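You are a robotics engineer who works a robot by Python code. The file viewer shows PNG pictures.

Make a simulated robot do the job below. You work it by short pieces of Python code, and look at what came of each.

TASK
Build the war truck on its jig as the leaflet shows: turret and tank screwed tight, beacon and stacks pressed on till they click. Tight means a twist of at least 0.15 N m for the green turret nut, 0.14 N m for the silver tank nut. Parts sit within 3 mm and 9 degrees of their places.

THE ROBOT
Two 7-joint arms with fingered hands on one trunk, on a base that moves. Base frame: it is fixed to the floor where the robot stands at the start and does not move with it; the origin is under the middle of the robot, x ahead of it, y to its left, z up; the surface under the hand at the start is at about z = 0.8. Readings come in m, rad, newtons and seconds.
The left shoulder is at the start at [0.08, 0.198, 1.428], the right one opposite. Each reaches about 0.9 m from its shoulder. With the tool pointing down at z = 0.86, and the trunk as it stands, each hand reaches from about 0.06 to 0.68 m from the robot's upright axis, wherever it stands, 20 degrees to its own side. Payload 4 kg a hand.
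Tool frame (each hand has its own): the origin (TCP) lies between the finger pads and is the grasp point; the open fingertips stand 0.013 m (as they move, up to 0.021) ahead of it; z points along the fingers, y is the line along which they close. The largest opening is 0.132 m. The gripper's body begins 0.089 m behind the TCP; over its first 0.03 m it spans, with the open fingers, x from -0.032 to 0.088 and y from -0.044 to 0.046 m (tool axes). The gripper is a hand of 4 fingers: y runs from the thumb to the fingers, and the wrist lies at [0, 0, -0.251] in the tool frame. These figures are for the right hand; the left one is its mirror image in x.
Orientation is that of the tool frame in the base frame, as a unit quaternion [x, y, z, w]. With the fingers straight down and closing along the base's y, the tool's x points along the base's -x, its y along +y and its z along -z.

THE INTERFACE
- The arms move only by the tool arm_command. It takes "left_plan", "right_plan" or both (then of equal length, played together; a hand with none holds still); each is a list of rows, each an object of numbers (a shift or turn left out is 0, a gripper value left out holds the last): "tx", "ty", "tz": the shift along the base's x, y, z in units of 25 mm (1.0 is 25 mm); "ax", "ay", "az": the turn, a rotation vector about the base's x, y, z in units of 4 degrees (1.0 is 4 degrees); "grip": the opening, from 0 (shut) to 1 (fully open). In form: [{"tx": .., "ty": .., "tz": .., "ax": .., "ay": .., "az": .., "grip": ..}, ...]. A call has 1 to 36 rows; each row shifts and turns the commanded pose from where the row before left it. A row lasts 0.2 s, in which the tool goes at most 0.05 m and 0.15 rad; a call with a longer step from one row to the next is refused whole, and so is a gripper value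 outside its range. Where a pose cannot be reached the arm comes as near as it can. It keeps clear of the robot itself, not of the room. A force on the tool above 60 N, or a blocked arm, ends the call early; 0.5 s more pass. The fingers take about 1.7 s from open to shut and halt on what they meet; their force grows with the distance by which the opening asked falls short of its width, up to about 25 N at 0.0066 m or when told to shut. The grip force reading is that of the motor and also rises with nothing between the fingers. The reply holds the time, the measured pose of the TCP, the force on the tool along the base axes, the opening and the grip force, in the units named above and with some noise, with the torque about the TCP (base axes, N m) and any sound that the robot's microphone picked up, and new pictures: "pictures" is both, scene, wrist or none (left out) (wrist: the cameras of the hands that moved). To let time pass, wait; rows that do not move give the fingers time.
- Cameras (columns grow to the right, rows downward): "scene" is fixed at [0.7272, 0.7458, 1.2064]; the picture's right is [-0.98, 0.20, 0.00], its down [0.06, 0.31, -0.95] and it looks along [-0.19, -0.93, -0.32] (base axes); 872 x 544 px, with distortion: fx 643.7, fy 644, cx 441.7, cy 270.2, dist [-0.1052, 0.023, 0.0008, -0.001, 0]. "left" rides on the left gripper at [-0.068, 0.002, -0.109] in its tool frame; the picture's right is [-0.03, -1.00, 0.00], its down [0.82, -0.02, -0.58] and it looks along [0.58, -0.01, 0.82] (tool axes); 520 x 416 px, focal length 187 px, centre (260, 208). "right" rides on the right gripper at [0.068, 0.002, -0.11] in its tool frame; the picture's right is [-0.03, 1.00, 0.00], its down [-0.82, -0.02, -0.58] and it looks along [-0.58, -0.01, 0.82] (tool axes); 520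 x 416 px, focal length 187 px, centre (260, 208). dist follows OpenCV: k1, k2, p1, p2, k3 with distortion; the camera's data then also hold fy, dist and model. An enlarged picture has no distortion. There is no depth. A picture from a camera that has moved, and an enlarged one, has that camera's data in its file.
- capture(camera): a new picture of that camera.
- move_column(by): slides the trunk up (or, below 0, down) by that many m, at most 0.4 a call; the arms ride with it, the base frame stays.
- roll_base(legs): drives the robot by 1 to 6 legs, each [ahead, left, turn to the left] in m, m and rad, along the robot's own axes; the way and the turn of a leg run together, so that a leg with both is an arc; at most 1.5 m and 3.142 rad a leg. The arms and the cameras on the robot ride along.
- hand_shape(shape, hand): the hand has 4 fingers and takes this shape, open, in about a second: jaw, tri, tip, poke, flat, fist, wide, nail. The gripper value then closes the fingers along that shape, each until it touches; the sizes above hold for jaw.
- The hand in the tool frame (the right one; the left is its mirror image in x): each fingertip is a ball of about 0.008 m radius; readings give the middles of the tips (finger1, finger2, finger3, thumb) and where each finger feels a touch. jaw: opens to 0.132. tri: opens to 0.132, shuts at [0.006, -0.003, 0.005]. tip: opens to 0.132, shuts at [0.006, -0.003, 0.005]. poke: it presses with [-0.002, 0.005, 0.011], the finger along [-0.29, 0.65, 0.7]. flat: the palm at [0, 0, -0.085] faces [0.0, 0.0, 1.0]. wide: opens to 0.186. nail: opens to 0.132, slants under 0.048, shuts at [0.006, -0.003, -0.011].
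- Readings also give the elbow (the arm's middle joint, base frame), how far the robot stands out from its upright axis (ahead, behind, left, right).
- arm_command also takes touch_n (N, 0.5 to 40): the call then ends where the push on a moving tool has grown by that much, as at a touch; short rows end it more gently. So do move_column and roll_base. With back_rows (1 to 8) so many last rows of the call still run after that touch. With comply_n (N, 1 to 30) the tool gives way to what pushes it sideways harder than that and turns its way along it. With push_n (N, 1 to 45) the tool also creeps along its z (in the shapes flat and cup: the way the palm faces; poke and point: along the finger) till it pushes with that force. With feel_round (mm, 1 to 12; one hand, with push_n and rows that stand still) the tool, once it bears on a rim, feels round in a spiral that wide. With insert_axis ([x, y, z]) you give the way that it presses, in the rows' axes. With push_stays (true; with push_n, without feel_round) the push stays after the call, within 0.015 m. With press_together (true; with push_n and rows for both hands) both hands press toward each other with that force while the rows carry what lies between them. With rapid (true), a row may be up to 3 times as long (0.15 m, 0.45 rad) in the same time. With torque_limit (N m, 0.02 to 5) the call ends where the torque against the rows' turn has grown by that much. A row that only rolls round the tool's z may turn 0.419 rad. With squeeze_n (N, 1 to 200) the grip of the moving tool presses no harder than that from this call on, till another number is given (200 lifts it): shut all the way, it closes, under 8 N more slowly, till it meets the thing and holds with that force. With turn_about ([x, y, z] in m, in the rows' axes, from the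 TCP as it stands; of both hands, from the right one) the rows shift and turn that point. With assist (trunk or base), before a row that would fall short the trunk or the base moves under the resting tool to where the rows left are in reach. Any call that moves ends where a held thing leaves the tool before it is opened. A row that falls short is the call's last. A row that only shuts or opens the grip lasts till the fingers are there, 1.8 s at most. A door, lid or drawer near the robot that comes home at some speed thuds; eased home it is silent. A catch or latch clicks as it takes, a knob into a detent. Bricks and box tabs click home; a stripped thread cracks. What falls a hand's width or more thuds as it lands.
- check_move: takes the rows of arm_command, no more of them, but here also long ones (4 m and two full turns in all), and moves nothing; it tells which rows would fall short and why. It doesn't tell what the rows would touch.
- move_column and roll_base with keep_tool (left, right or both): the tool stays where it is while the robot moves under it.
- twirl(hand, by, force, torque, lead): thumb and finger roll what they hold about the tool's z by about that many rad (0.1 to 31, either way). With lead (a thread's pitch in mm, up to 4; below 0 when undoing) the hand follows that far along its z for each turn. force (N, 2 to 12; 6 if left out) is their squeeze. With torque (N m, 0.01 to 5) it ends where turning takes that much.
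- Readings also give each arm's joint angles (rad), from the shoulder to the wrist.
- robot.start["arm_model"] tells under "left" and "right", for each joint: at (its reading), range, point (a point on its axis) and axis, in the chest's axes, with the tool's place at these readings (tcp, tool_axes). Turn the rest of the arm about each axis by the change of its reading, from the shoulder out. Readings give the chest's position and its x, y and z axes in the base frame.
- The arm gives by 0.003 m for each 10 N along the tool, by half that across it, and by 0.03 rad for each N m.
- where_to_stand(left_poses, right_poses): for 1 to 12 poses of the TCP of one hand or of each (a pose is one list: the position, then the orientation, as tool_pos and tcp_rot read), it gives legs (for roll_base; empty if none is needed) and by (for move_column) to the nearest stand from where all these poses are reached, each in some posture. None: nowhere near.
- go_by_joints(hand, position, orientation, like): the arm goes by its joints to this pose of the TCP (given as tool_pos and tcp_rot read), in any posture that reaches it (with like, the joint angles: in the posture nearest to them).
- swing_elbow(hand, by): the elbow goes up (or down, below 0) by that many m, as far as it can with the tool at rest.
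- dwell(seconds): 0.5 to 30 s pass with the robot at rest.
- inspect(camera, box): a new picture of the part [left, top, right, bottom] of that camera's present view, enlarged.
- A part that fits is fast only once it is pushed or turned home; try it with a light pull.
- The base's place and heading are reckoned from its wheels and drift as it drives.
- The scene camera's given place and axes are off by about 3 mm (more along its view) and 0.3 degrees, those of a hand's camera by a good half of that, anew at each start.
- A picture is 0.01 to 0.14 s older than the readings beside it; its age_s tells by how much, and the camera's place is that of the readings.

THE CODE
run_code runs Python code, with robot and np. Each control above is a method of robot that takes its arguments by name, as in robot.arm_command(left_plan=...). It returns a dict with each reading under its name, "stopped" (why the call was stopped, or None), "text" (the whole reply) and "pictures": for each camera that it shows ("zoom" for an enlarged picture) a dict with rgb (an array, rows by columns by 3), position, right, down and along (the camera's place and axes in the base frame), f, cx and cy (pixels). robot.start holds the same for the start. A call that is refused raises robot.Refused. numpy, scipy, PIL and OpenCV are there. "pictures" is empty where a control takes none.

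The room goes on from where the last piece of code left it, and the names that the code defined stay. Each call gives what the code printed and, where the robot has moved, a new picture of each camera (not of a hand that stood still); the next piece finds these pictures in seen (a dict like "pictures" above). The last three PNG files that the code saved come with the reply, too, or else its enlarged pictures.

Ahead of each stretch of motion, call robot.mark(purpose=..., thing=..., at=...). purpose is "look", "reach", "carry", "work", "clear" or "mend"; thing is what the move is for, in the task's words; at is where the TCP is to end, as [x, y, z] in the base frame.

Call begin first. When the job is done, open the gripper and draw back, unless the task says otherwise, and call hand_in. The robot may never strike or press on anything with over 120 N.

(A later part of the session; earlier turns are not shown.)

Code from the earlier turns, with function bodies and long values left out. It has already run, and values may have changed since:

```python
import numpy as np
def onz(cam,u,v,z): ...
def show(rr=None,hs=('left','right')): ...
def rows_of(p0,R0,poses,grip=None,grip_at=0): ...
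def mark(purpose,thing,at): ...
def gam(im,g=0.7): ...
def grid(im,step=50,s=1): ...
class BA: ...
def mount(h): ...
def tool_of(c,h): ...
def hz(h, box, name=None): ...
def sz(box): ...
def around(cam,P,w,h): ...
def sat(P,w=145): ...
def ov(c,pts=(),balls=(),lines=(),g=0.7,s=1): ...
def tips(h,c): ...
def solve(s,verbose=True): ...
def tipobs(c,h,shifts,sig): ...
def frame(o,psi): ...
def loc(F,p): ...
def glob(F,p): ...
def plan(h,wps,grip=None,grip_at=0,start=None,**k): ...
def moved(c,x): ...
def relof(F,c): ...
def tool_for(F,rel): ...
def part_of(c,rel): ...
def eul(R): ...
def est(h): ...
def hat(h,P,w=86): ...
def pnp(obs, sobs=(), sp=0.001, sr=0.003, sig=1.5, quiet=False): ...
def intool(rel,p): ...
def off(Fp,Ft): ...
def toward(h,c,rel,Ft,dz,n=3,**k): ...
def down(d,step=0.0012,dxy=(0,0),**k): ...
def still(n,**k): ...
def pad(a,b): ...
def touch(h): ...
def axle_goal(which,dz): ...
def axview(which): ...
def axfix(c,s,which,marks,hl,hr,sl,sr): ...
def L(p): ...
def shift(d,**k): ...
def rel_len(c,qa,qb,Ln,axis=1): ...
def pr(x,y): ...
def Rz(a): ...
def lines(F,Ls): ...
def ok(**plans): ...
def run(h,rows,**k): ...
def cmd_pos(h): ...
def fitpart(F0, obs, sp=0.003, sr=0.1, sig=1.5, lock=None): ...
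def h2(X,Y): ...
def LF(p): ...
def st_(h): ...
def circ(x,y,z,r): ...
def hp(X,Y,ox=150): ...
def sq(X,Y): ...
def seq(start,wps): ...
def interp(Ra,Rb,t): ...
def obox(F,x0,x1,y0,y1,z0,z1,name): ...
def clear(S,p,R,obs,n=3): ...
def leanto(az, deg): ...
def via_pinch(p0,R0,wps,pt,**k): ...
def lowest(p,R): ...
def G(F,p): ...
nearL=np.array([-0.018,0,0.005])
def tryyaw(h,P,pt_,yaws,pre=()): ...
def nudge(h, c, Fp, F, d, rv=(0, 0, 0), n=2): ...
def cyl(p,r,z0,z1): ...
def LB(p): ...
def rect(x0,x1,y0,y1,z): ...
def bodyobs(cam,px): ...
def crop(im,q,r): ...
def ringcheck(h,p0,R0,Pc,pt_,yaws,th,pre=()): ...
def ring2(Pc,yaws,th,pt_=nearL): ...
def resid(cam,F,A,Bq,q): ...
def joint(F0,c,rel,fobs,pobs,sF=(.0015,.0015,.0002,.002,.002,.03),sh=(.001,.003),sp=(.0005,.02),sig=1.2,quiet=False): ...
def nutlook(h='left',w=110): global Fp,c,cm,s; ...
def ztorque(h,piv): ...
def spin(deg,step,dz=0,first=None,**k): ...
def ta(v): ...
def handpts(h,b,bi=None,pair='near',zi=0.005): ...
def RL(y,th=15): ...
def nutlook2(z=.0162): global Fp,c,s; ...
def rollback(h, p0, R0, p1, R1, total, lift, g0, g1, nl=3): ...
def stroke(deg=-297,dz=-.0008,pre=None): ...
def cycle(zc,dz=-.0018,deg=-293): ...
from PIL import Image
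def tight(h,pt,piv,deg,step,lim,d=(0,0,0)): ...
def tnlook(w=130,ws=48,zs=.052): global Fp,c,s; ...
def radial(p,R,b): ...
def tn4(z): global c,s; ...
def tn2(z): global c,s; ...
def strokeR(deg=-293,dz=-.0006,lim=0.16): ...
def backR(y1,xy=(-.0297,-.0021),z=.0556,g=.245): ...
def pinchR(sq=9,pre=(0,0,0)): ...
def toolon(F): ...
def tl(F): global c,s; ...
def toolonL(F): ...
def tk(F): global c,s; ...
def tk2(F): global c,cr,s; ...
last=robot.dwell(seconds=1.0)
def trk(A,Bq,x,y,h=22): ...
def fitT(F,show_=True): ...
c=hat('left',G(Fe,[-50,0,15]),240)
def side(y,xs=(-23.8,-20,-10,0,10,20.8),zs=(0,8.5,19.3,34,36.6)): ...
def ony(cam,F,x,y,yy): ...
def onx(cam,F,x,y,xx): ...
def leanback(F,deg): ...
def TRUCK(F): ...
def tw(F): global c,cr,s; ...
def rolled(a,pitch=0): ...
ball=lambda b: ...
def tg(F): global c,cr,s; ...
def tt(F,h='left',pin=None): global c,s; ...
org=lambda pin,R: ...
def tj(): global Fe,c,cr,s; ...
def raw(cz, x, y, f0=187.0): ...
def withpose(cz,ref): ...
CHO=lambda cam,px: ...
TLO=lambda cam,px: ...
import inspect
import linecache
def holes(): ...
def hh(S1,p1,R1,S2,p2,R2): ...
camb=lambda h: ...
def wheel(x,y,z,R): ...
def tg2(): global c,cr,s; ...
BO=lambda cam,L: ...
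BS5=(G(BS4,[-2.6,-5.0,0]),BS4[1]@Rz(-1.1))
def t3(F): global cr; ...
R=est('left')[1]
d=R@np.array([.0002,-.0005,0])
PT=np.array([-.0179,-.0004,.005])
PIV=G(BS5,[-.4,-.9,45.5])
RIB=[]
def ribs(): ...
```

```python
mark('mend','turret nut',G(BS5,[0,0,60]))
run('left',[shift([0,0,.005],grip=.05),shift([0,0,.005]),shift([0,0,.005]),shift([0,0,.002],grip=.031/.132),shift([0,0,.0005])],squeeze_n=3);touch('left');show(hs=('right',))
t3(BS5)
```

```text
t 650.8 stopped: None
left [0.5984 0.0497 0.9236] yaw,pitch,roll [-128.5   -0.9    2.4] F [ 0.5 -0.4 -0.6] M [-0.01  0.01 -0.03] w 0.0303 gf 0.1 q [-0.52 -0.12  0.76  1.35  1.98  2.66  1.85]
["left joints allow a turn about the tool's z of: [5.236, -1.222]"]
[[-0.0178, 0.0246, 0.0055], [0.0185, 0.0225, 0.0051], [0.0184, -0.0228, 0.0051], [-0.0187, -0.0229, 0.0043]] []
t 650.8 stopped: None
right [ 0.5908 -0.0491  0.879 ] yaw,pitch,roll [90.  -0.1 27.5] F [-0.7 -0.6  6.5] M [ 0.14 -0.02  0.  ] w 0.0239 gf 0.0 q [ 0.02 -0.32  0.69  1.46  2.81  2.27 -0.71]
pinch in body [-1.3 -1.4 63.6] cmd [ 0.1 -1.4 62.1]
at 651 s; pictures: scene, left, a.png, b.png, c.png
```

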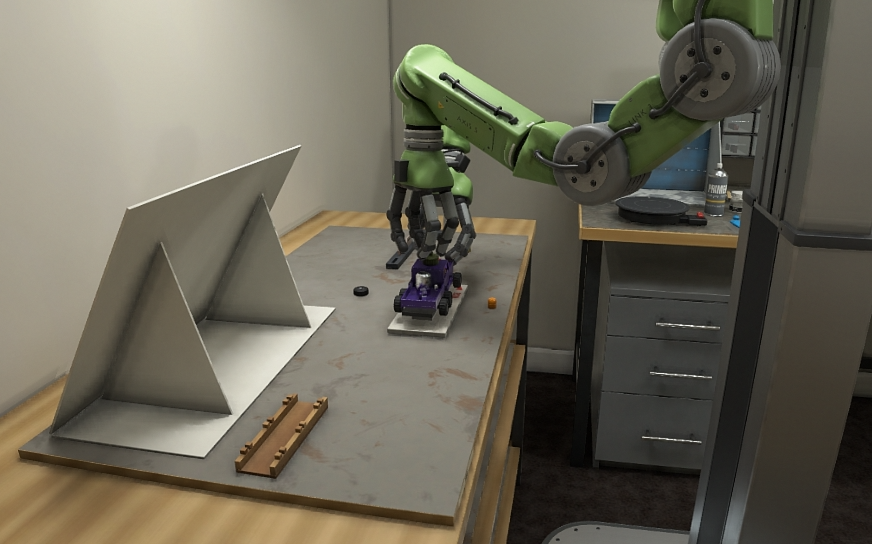

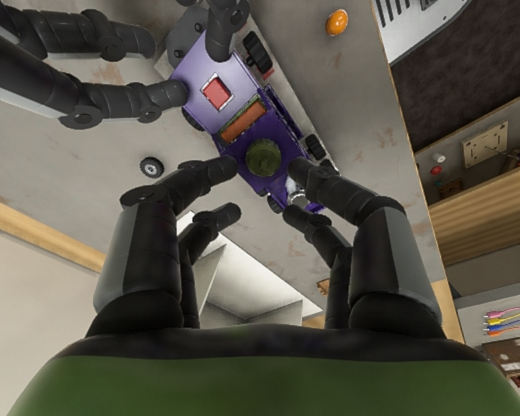

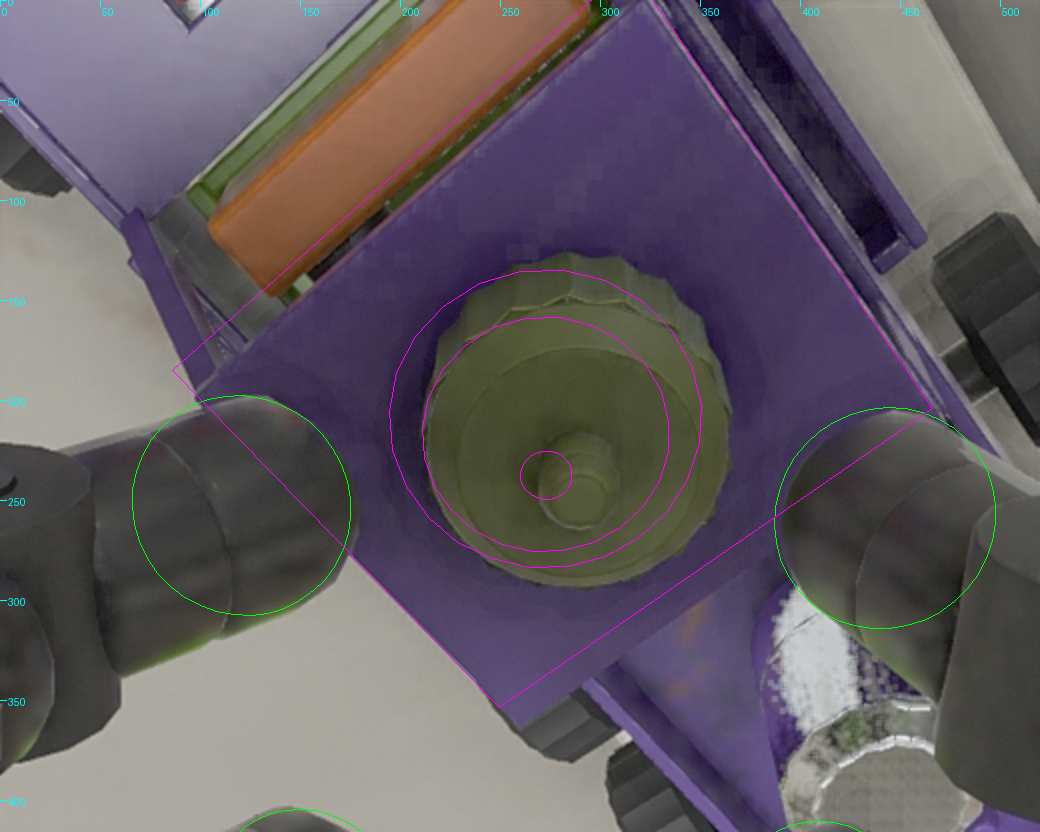

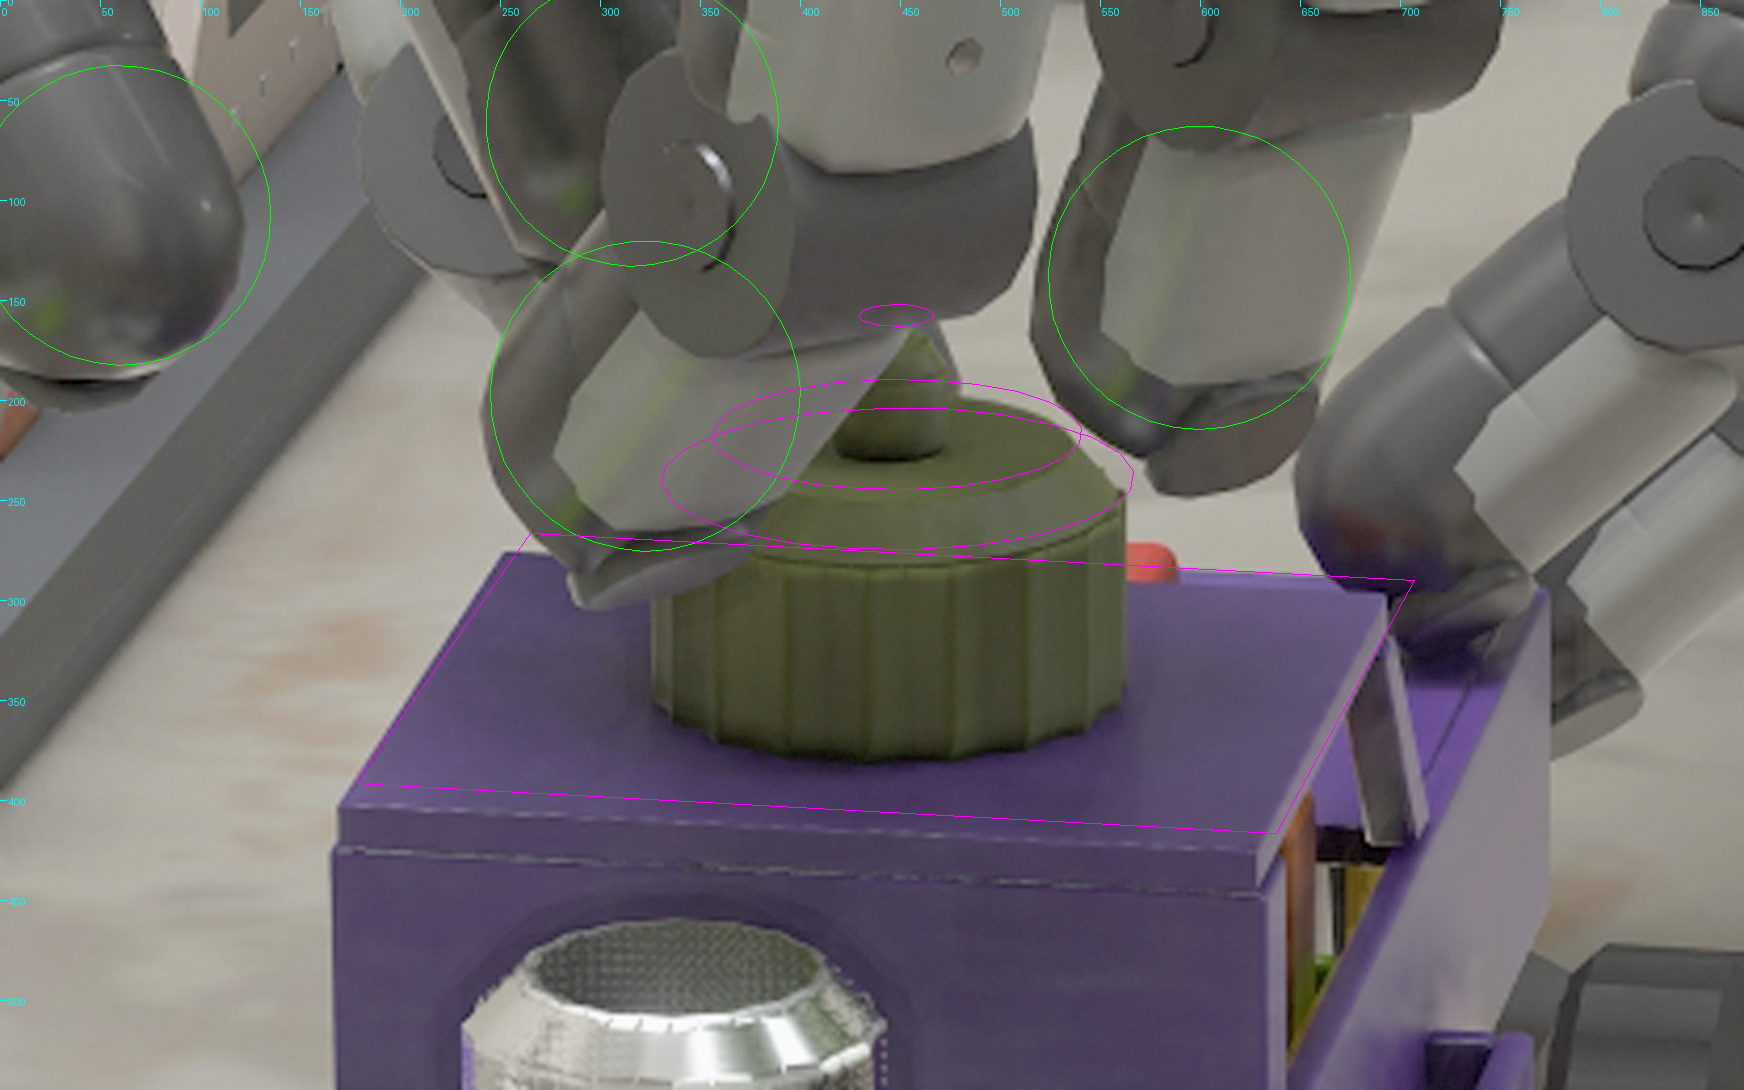

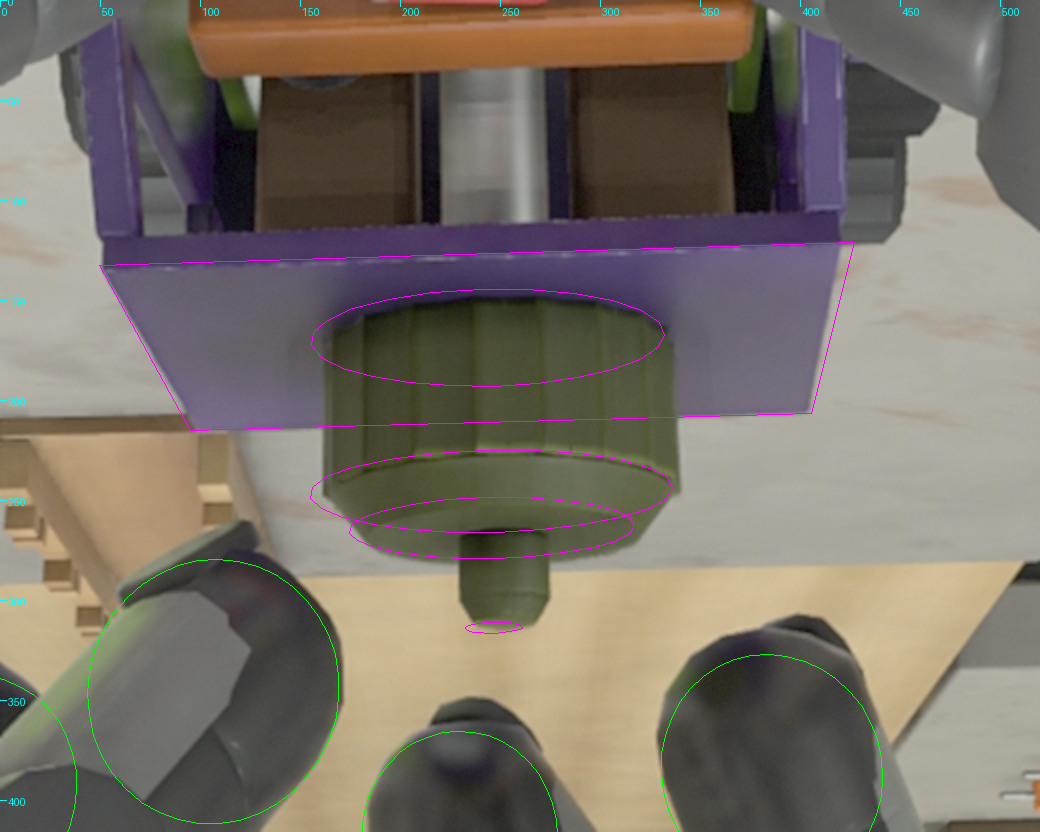

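```python
Fb=fitpart(BS5,BO(c,[((20.8,24.9,36.6),(97.5,199)),((-23.8,24.9,36.6),(260,363))])+[(c,(20.8,24.9,36.6),(20.8,-24.9,36.6),(250,60)),(c,(20.8,-24.9,36.6),(-23.8,-24.9,36.6),(400,100)),(c,(20.8,-24.9,36.6),(-23.8,-24.9,36.6),(460,192)),(c,(-23.8,24.9,36.6),(-23.8,-24.9,36.6),(350,300))],sp=[.01,.01,.0007],sr=[.003,.003,.05]);off(Fb,BS5)
pg=onz(c,291,250,G(BS5,[0,0,56.8])[2]);print('peg',loc(Fb,pg)*1000,loc(BS5,pg)*1000)
print('pinch-peg',loc(Fb,c['tp']+c['tR']@nearL)*1000)
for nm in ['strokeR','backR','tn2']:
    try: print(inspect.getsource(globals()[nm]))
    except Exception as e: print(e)
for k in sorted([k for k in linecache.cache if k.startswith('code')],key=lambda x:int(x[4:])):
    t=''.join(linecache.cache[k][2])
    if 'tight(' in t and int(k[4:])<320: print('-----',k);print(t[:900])
Image.fromarray(np.zeros((8,8,3),np.uint8)).save('t.png')
```

```text
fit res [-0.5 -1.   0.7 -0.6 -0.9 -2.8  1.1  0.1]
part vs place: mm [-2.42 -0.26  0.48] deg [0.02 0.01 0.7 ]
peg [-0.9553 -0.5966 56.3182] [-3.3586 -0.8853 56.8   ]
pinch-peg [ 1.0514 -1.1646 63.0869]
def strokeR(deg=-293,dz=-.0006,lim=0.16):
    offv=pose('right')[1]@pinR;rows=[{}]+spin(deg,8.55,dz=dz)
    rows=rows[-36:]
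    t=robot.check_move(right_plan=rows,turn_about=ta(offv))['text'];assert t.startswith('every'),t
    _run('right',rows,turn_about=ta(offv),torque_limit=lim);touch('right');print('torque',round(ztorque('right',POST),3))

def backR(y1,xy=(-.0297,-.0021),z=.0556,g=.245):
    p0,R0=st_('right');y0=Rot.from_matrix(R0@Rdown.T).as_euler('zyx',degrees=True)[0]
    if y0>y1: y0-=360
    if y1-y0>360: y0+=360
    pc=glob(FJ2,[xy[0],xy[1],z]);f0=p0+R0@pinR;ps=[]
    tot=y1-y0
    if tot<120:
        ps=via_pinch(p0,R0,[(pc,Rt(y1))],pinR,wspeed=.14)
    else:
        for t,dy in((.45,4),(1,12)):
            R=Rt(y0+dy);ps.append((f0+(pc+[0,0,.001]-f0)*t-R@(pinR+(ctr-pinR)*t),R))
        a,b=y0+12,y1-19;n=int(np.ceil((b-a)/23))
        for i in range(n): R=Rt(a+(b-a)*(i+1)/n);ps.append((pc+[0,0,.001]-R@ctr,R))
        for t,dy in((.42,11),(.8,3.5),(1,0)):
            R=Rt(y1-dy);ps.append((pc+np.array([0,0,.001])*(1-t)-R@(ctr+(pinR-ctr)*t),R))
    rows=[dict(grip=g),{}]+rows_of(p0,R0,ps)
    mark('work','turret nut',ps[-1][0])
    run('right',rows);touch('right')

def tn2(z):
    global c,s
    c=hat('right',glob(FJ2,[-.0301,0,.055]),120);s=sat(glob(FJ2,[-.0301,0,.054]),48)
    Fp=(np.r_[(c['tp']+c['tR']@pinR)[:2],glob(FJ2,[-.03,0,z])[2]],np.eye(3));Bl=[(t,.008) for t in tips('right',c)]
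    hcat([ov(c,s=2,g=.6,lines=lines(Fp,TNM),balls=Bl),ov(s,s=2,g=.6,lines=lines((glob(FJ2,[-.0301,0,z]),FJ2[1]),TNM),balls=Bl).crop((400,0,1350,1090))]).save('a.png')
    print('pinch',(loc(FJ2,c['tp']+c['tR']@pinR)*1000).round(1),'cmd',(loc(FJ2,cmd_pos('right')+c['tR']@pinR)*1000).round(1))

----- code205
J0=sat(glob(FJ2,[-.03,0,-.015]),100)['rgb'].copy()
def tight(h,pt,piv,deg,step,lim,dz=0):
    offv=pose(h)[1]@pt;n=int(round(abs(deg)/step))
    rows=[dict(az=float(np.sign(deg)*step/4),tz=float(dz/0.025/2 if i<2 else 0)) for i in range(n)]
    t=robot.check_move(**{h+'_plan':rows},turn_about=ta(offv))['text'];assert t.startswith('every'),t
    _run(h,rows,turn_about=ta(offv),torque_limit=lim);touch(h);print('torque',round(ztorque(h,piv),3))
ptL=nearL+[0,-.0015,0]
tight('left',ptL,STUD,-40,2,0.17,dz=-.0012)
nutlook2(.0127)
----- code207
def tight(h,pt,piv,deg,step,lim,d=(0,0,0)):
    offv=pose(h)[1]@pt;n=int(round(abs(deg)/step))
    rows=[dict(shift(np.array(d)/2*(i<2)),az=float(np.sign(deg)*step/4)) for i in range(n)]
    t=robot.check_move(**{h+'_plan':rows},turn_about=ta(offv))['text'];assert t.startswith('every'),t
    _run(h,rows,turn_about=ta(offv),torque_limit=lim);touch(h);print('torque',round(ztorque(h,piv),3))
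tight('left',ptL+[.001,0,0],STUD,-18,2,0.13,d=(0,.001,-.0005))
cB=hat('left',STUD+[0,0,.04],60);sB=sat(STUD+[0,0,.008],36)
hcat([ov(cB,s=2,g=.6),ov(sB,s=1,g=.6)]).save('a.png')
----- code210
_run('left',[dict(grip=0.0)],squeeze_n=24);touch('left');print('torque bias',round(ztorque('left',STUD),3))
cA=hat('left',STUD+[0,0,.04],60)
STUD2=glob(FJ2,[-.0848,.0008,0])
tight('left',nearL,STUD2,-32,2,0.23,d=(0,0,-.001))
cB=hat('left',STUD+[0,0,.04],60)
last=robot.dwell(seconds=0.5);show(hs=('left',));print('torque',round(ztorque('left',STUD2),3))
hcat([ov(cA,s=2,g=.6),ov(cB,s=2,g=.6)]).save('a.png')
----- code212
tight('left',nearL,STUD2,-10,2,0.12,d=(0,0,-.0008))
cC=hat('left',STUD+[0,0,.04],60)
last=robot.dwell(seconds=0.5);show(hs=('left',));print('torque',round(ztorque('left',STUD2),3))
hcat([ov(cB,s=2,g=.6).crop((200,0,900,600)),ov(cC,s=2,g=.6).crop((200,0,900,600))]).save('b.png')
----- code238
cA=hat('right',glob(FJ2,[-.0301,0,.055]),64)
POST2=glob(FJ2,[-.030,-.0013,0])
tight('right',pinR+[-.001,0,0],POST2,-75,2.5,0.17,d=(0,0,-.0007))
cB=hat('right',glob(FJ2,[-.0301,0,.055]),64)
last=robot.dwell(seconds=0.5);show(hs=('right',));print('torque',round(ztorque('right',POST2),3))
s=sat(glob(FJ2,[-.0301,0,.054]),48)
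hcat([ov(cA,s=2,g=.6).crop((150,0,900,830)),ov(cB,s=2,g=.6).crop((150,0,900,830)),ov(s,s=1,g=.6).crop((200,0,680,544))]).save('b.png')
at 651 s; pictures: t.png
```

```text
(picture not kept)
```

```python
BS6=(G(BS5,[-2.45,-.3,0]),BS5[1]@Rz(0.4));NUT6=G(BS6,[-.9,-.6,0])
p0,R0=st_('left');pp=p0+R0@nearL;R1=Rz(-50)@leanback(BS6,-4)
t=pp+BS5[1]@np.array([-.0027,.00055,0]);zz=lambda z:np.r_[t[:2],G(BS6,[0,0,z])[2]]
ps=via_pinch(p0,R0,[(zz(56),R1),(zz(47),R1)],nearL,n=6,rad=.002)
for p,R in ps: print((loc(BS6,p+R@nearL)*1000).round(1),clear(handpts('left',.0233),p,R,TRUCK(BS6)[:5],2))
mark('reach','turret nut',zz(44)-R1@nearL)
run('left',rows_of(p0,R0,ps)+down(.003,step=.001)+still(3));touch('left');print(last.get('left_mean force'),last.get('right_mean force'))
t3(BS6)
```

```text
[ 2.3 -1.1 61.6] [(np.float64(15.1), 'roof', [-21.0, 24.0, 13.0]), (np.float64(15.4), 'tank', [21.0, -24.0, 13.0])]
[ 1.8 -1.  60.4] [(np.float64(13.9), 'roof', [-21.0, 24.0, 13.0]), (np.float64(14.3), 'tank', [21.0, -24.0, 13.0])]
[ 1.  -0.8 58.6] [(np.float64(12.2), 'roof', [-21.0, 24.0, 13.0]), (np.float64(12.7), 'tank', [21.0, -24.0, 13.0])]
[ 0.  -0.6 55.9] [(np.float64(9.6), 'roof', [-21.0, 24.0, 13.0]), (np.float64(10.2), 'tank', [15.0, -24.0, 13.0])]
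[-0.2 -0.6 51.1] [(np.float64(4.8), 'roof', [-21.0, 24.0, 13.0]), (np.float64(5.8), 'tank', [15.0, -24.0, 13.0])]
[-0.2 -0.6 47. ] [(np.float64(0.7), 'roof', [-21.0, 24.0, 13.0]), (np.float64(2.4), 'tank', [15.0, -24.0, 13.0])]
t 653.3 stopped: None
left [0.6015 0.0492 0.9069] yaw,pitch,roll [-137.8   -3.     2.6] F [-0.1  1.4  2.8] M [0.01 0.09 0.01] w 0.0304 gf 0.1 q [-0.52 -0.11  0.69  1.38  2.07  2.52  1.8 ]
["left joints allow a turn about the tool's z of: [5.061, -1.396]"]
[[-0.0184, 0.0229, 0.0049], [0.0185, 0.0225, 0.0051], [0.0179, -0.024, 0.0052], [-0.0187, -0.0229, 0.0043]] ['left_touch: [[-0.0232, 0.0216, 0.0136], -, -, [-0.0236, -0.0256, 0.0144]]']
[0.07, 0.98, 2.99] [-0.53, -0.04, 6.95]
pinch in body [ 0.6  0.5 46.5] cmd [-0.3 -0.3 43.9]
at 653 s; pictures: scene, left, a.png, b.png, c.png
```

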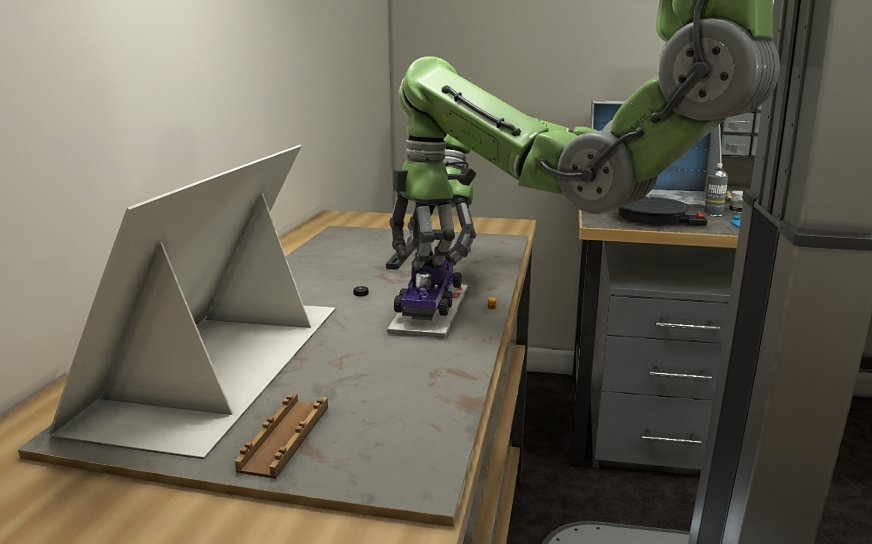

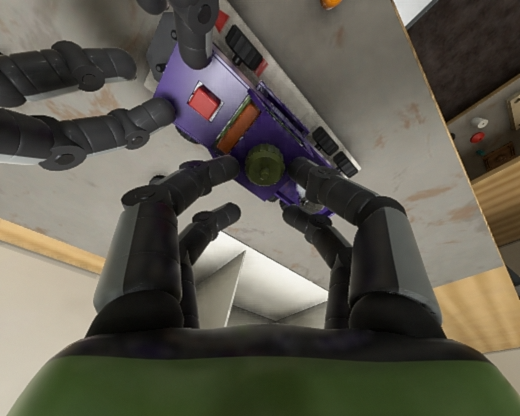

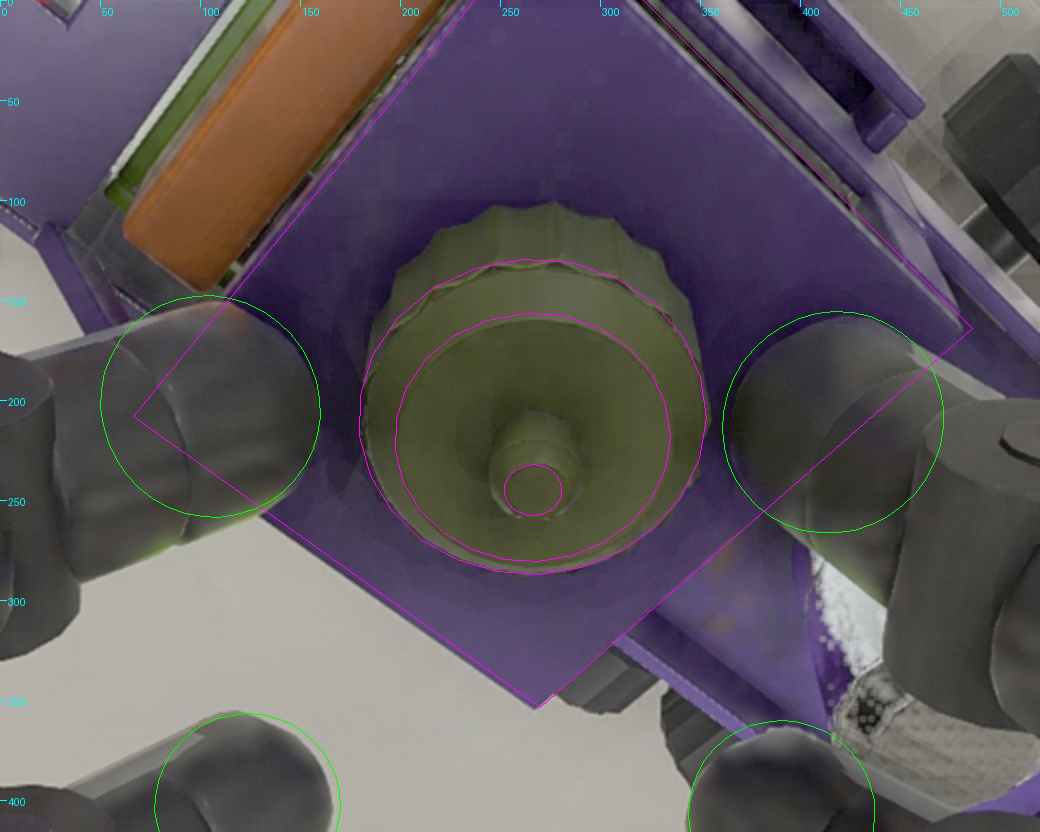

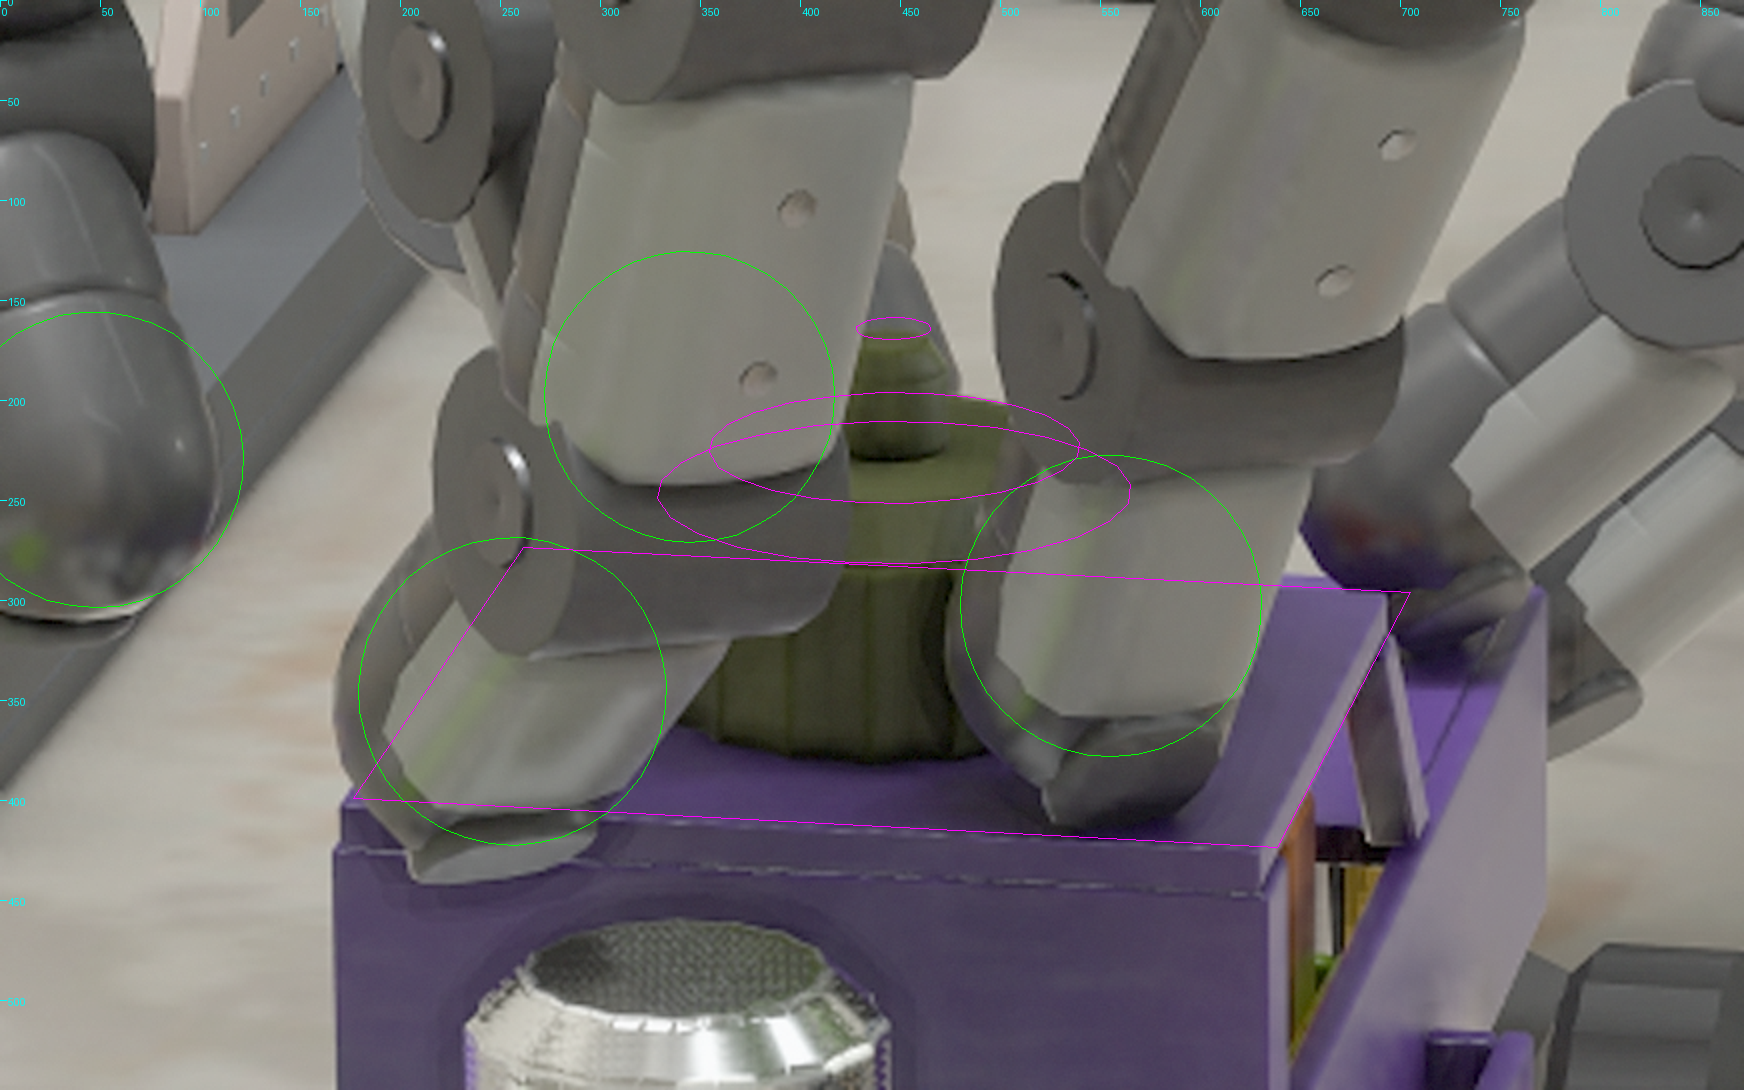

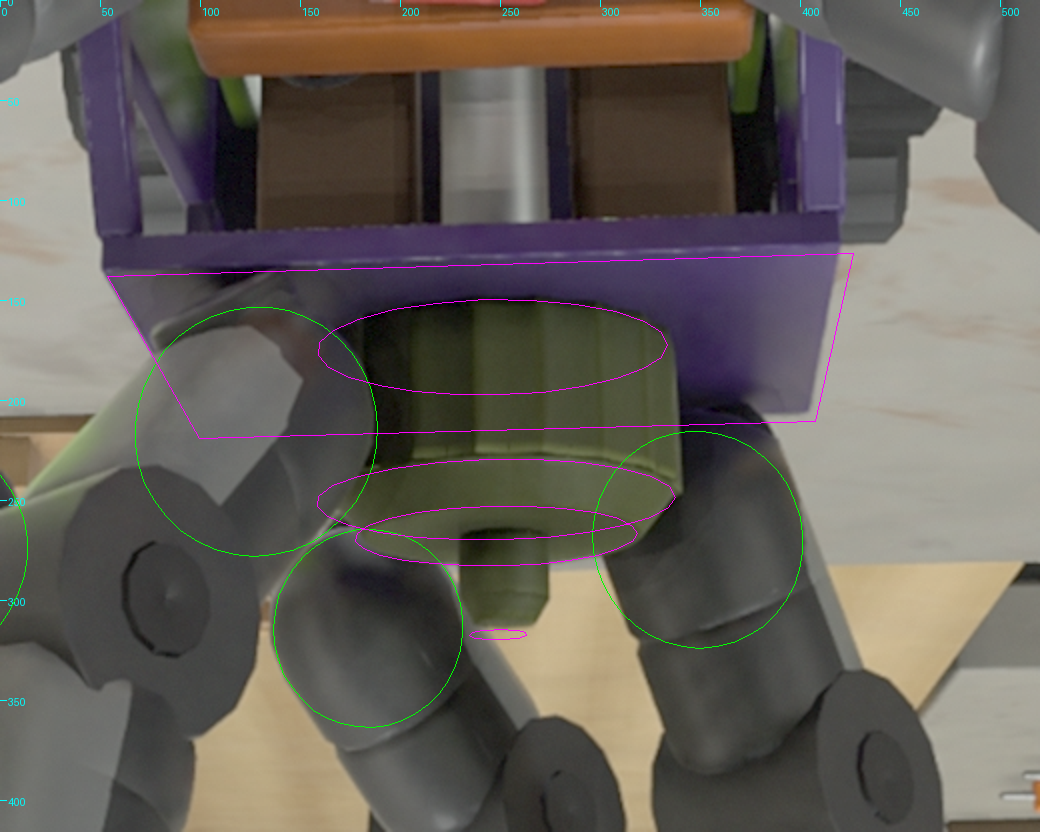

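```python
mark('work','turret nut',cmd_pos('left'))
R=est('left')[1];d=R@np.array([0,-.0007,0]);d[2]=-.0008
run('left',[shift(d)]+still(1,grip=.016/.132)+still(3),squeeze_n=17);touch('left');print(last.get('left_mean force'),last.get('right_mean force'))
PIV=G(BS6,[-.3,-.3,45.5]);print('torque',ztorque('left',PIV))
RIB=[]
def ribs():
    cz=hat('right',G(BS6,[0,0,43]),50);RIB.append(cz)
    ims=[gam(z['rgb'],.5) for z in RIB[-3:]]
    W=Image.new('RGB',(520*len(ims),416))
    for i,im in enumerate(ims): W.paste(grid(im,s=1),(520*i,0))
    W.save('c.png')
tt(BS6);ribs()
```

```text
t 654.8 stopped: None
left [0.6004 0.0501 0.9058] yaw,pitch,roll [-137.9   -3.     2.6] F [-1.2  1.9  3.9] M [-0.08  0.12 -0.03] w 0.0194 gf 15.5 q [-0.52 -0.11  0.68  1.39  2.08  2.52  1.8 ]
["left joints allow a turn about the tool's z of: [5.061, -1.396]"]
[[-0.0189, 0.0177, 0.0042], [0.0172, 0.0049, 0.0007], [0.0181, -0.006, 0.0013], [-0.0186, -0.0183, 0.0058]] ['left_touch: [[-0.0175, 0.0131, 0.0046], -, -, [-0.0194, -0.0137, 0.0057]]']
[0.19, 0.88, 5.61] [-0.56, -0.21, 7.27]
torque 0.008266387221080654
pinch in body [-0.9 -1.2 45.3] cmd [-1.2 -0.3 43.5]
at 655 s; pictures: scene, left, a.png, b.png, c.png
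```

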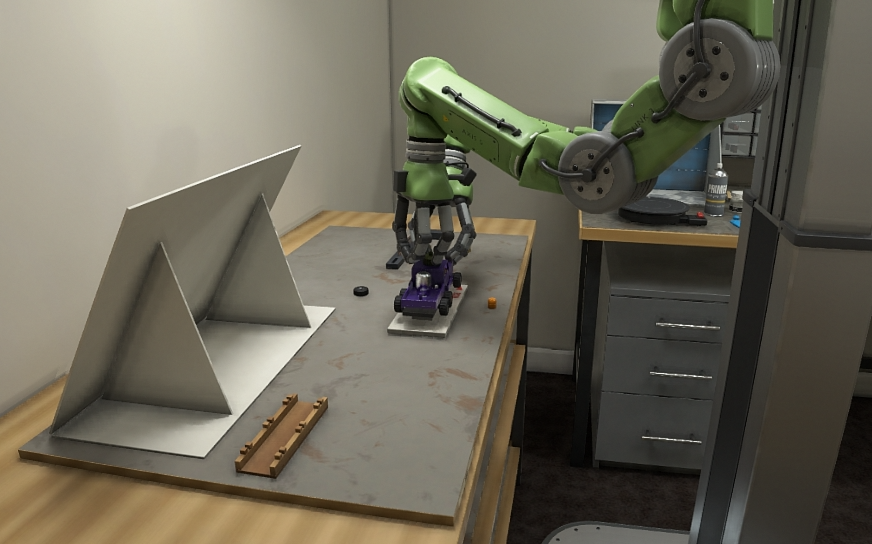

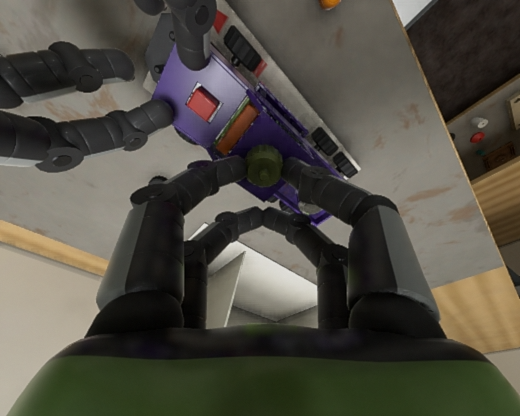

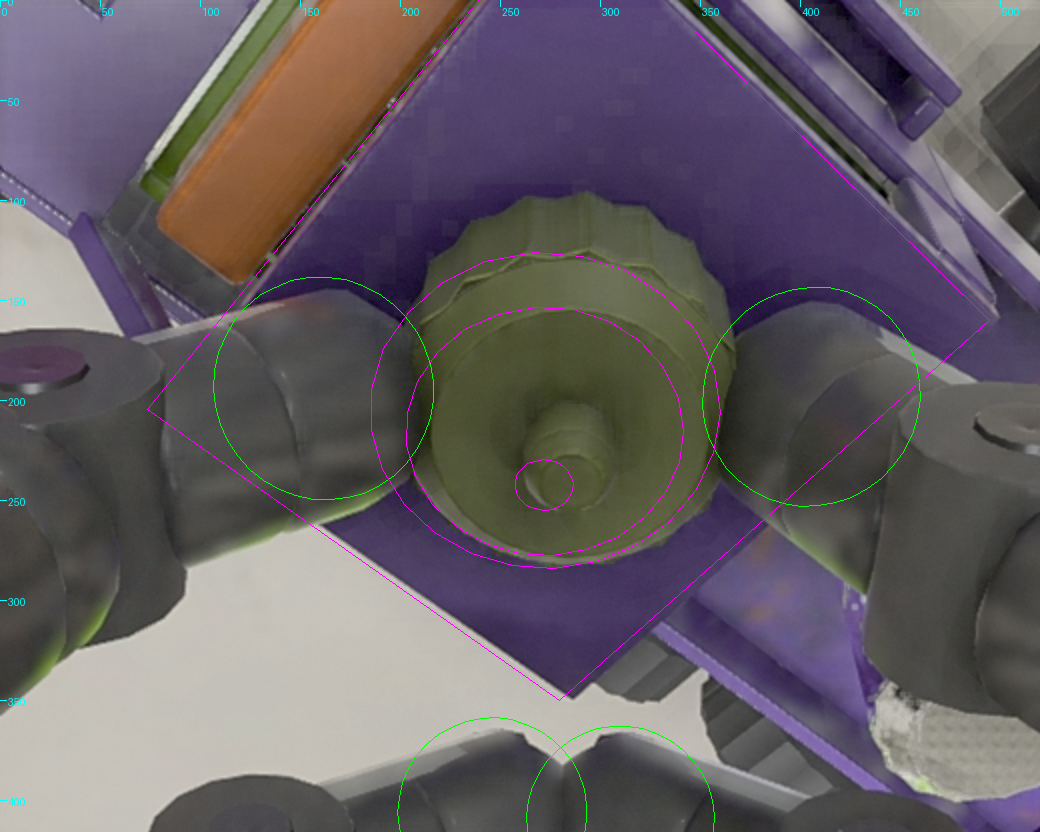

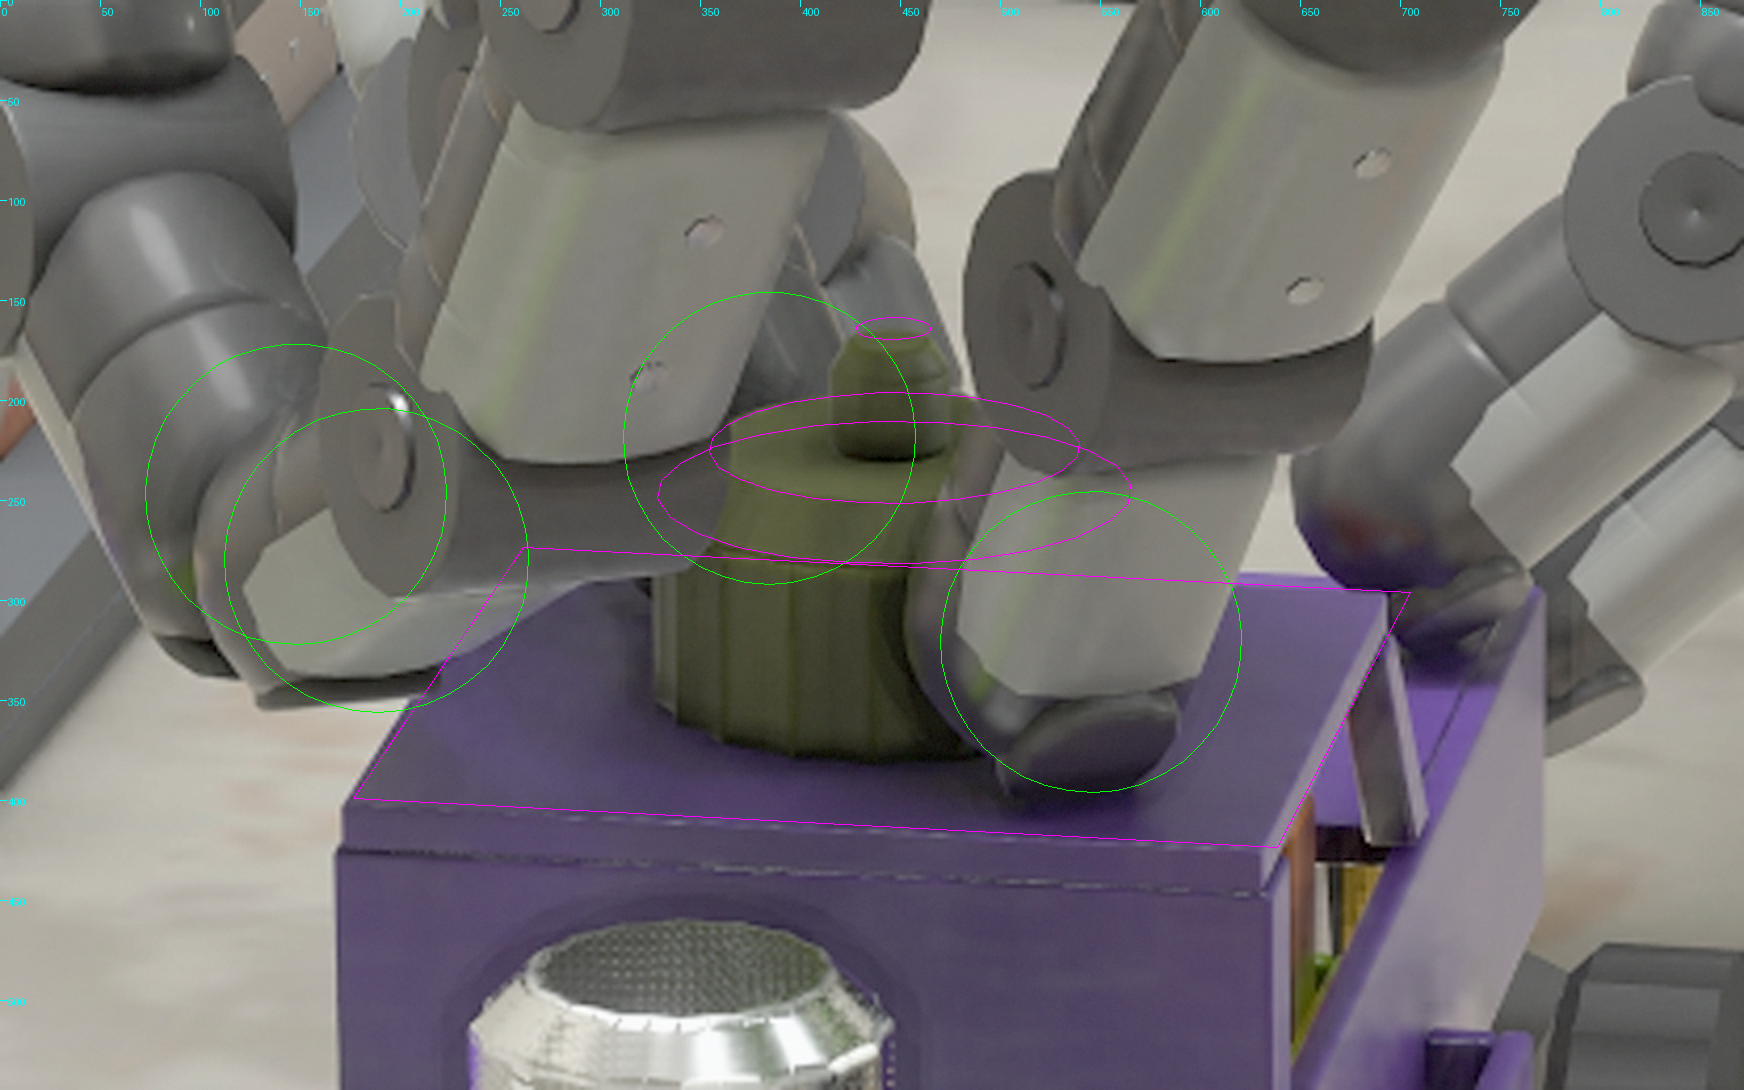

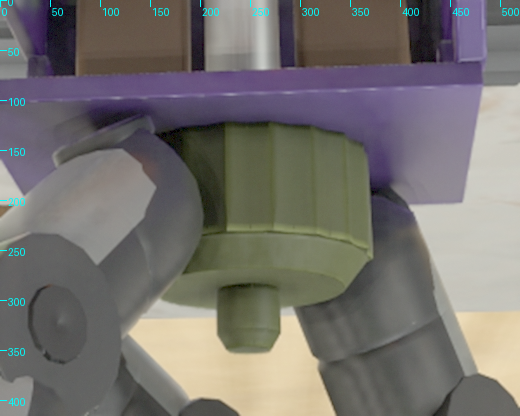

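```python
PT=np.array([-.0185,-.0004,.005]);PIV=G(BS6,[-.8,-1.2,45.5])
tight('left',PT,PIV,-8,2,0.23,d=(0,0,-.0004));show(hs=('right',))
tt(BS6);ribs()
```

```text
t 656.1 stopped: None
left [0.6015 0.0467 0.9046] yaw,pitch,roll [-146.    -3.2    1.8] F [ 0.4 -0.9  4.9] M [-0.08  0.05  0.08] w 0.0178 gf 6.4 q [-0.52 -0.12  0.7   1.38  2.1   2.49  1.69]
["left joints allow a turn about the tool's z of: [5.061, -1.396]"]
[[-0.0182, 0.0183, 0.0047], [0.0182, 0.0088, 0.0046], [0.0182, -0.0117, 0.0035], [-0.0177, -0.0174, 0.0048]] ['left_touch: [[-0.02, 0.014, 0.0089], -, -, [-0.0211, -0.0146, 0.0077]]']
torque 0.063
t 656.1 stopped: None
right [ 0.5906 -0.0491  0.8792] yaw,pitch,roll [90.  -0.  27.4] F [-0.9 -0.2  7.2] M [ 0.12  0.07 -0.02] w 0.0242 gf 0.0 q [ 0.02 -0.32  0.69  1.45  2.81  2.27 -0.72]
pinch in body [ 0.1 -1.4 45. ] cmd [-0.6 -0.8 42.8]
at 656 s; pictures: scene, left, a.png, b.png, c.png
```

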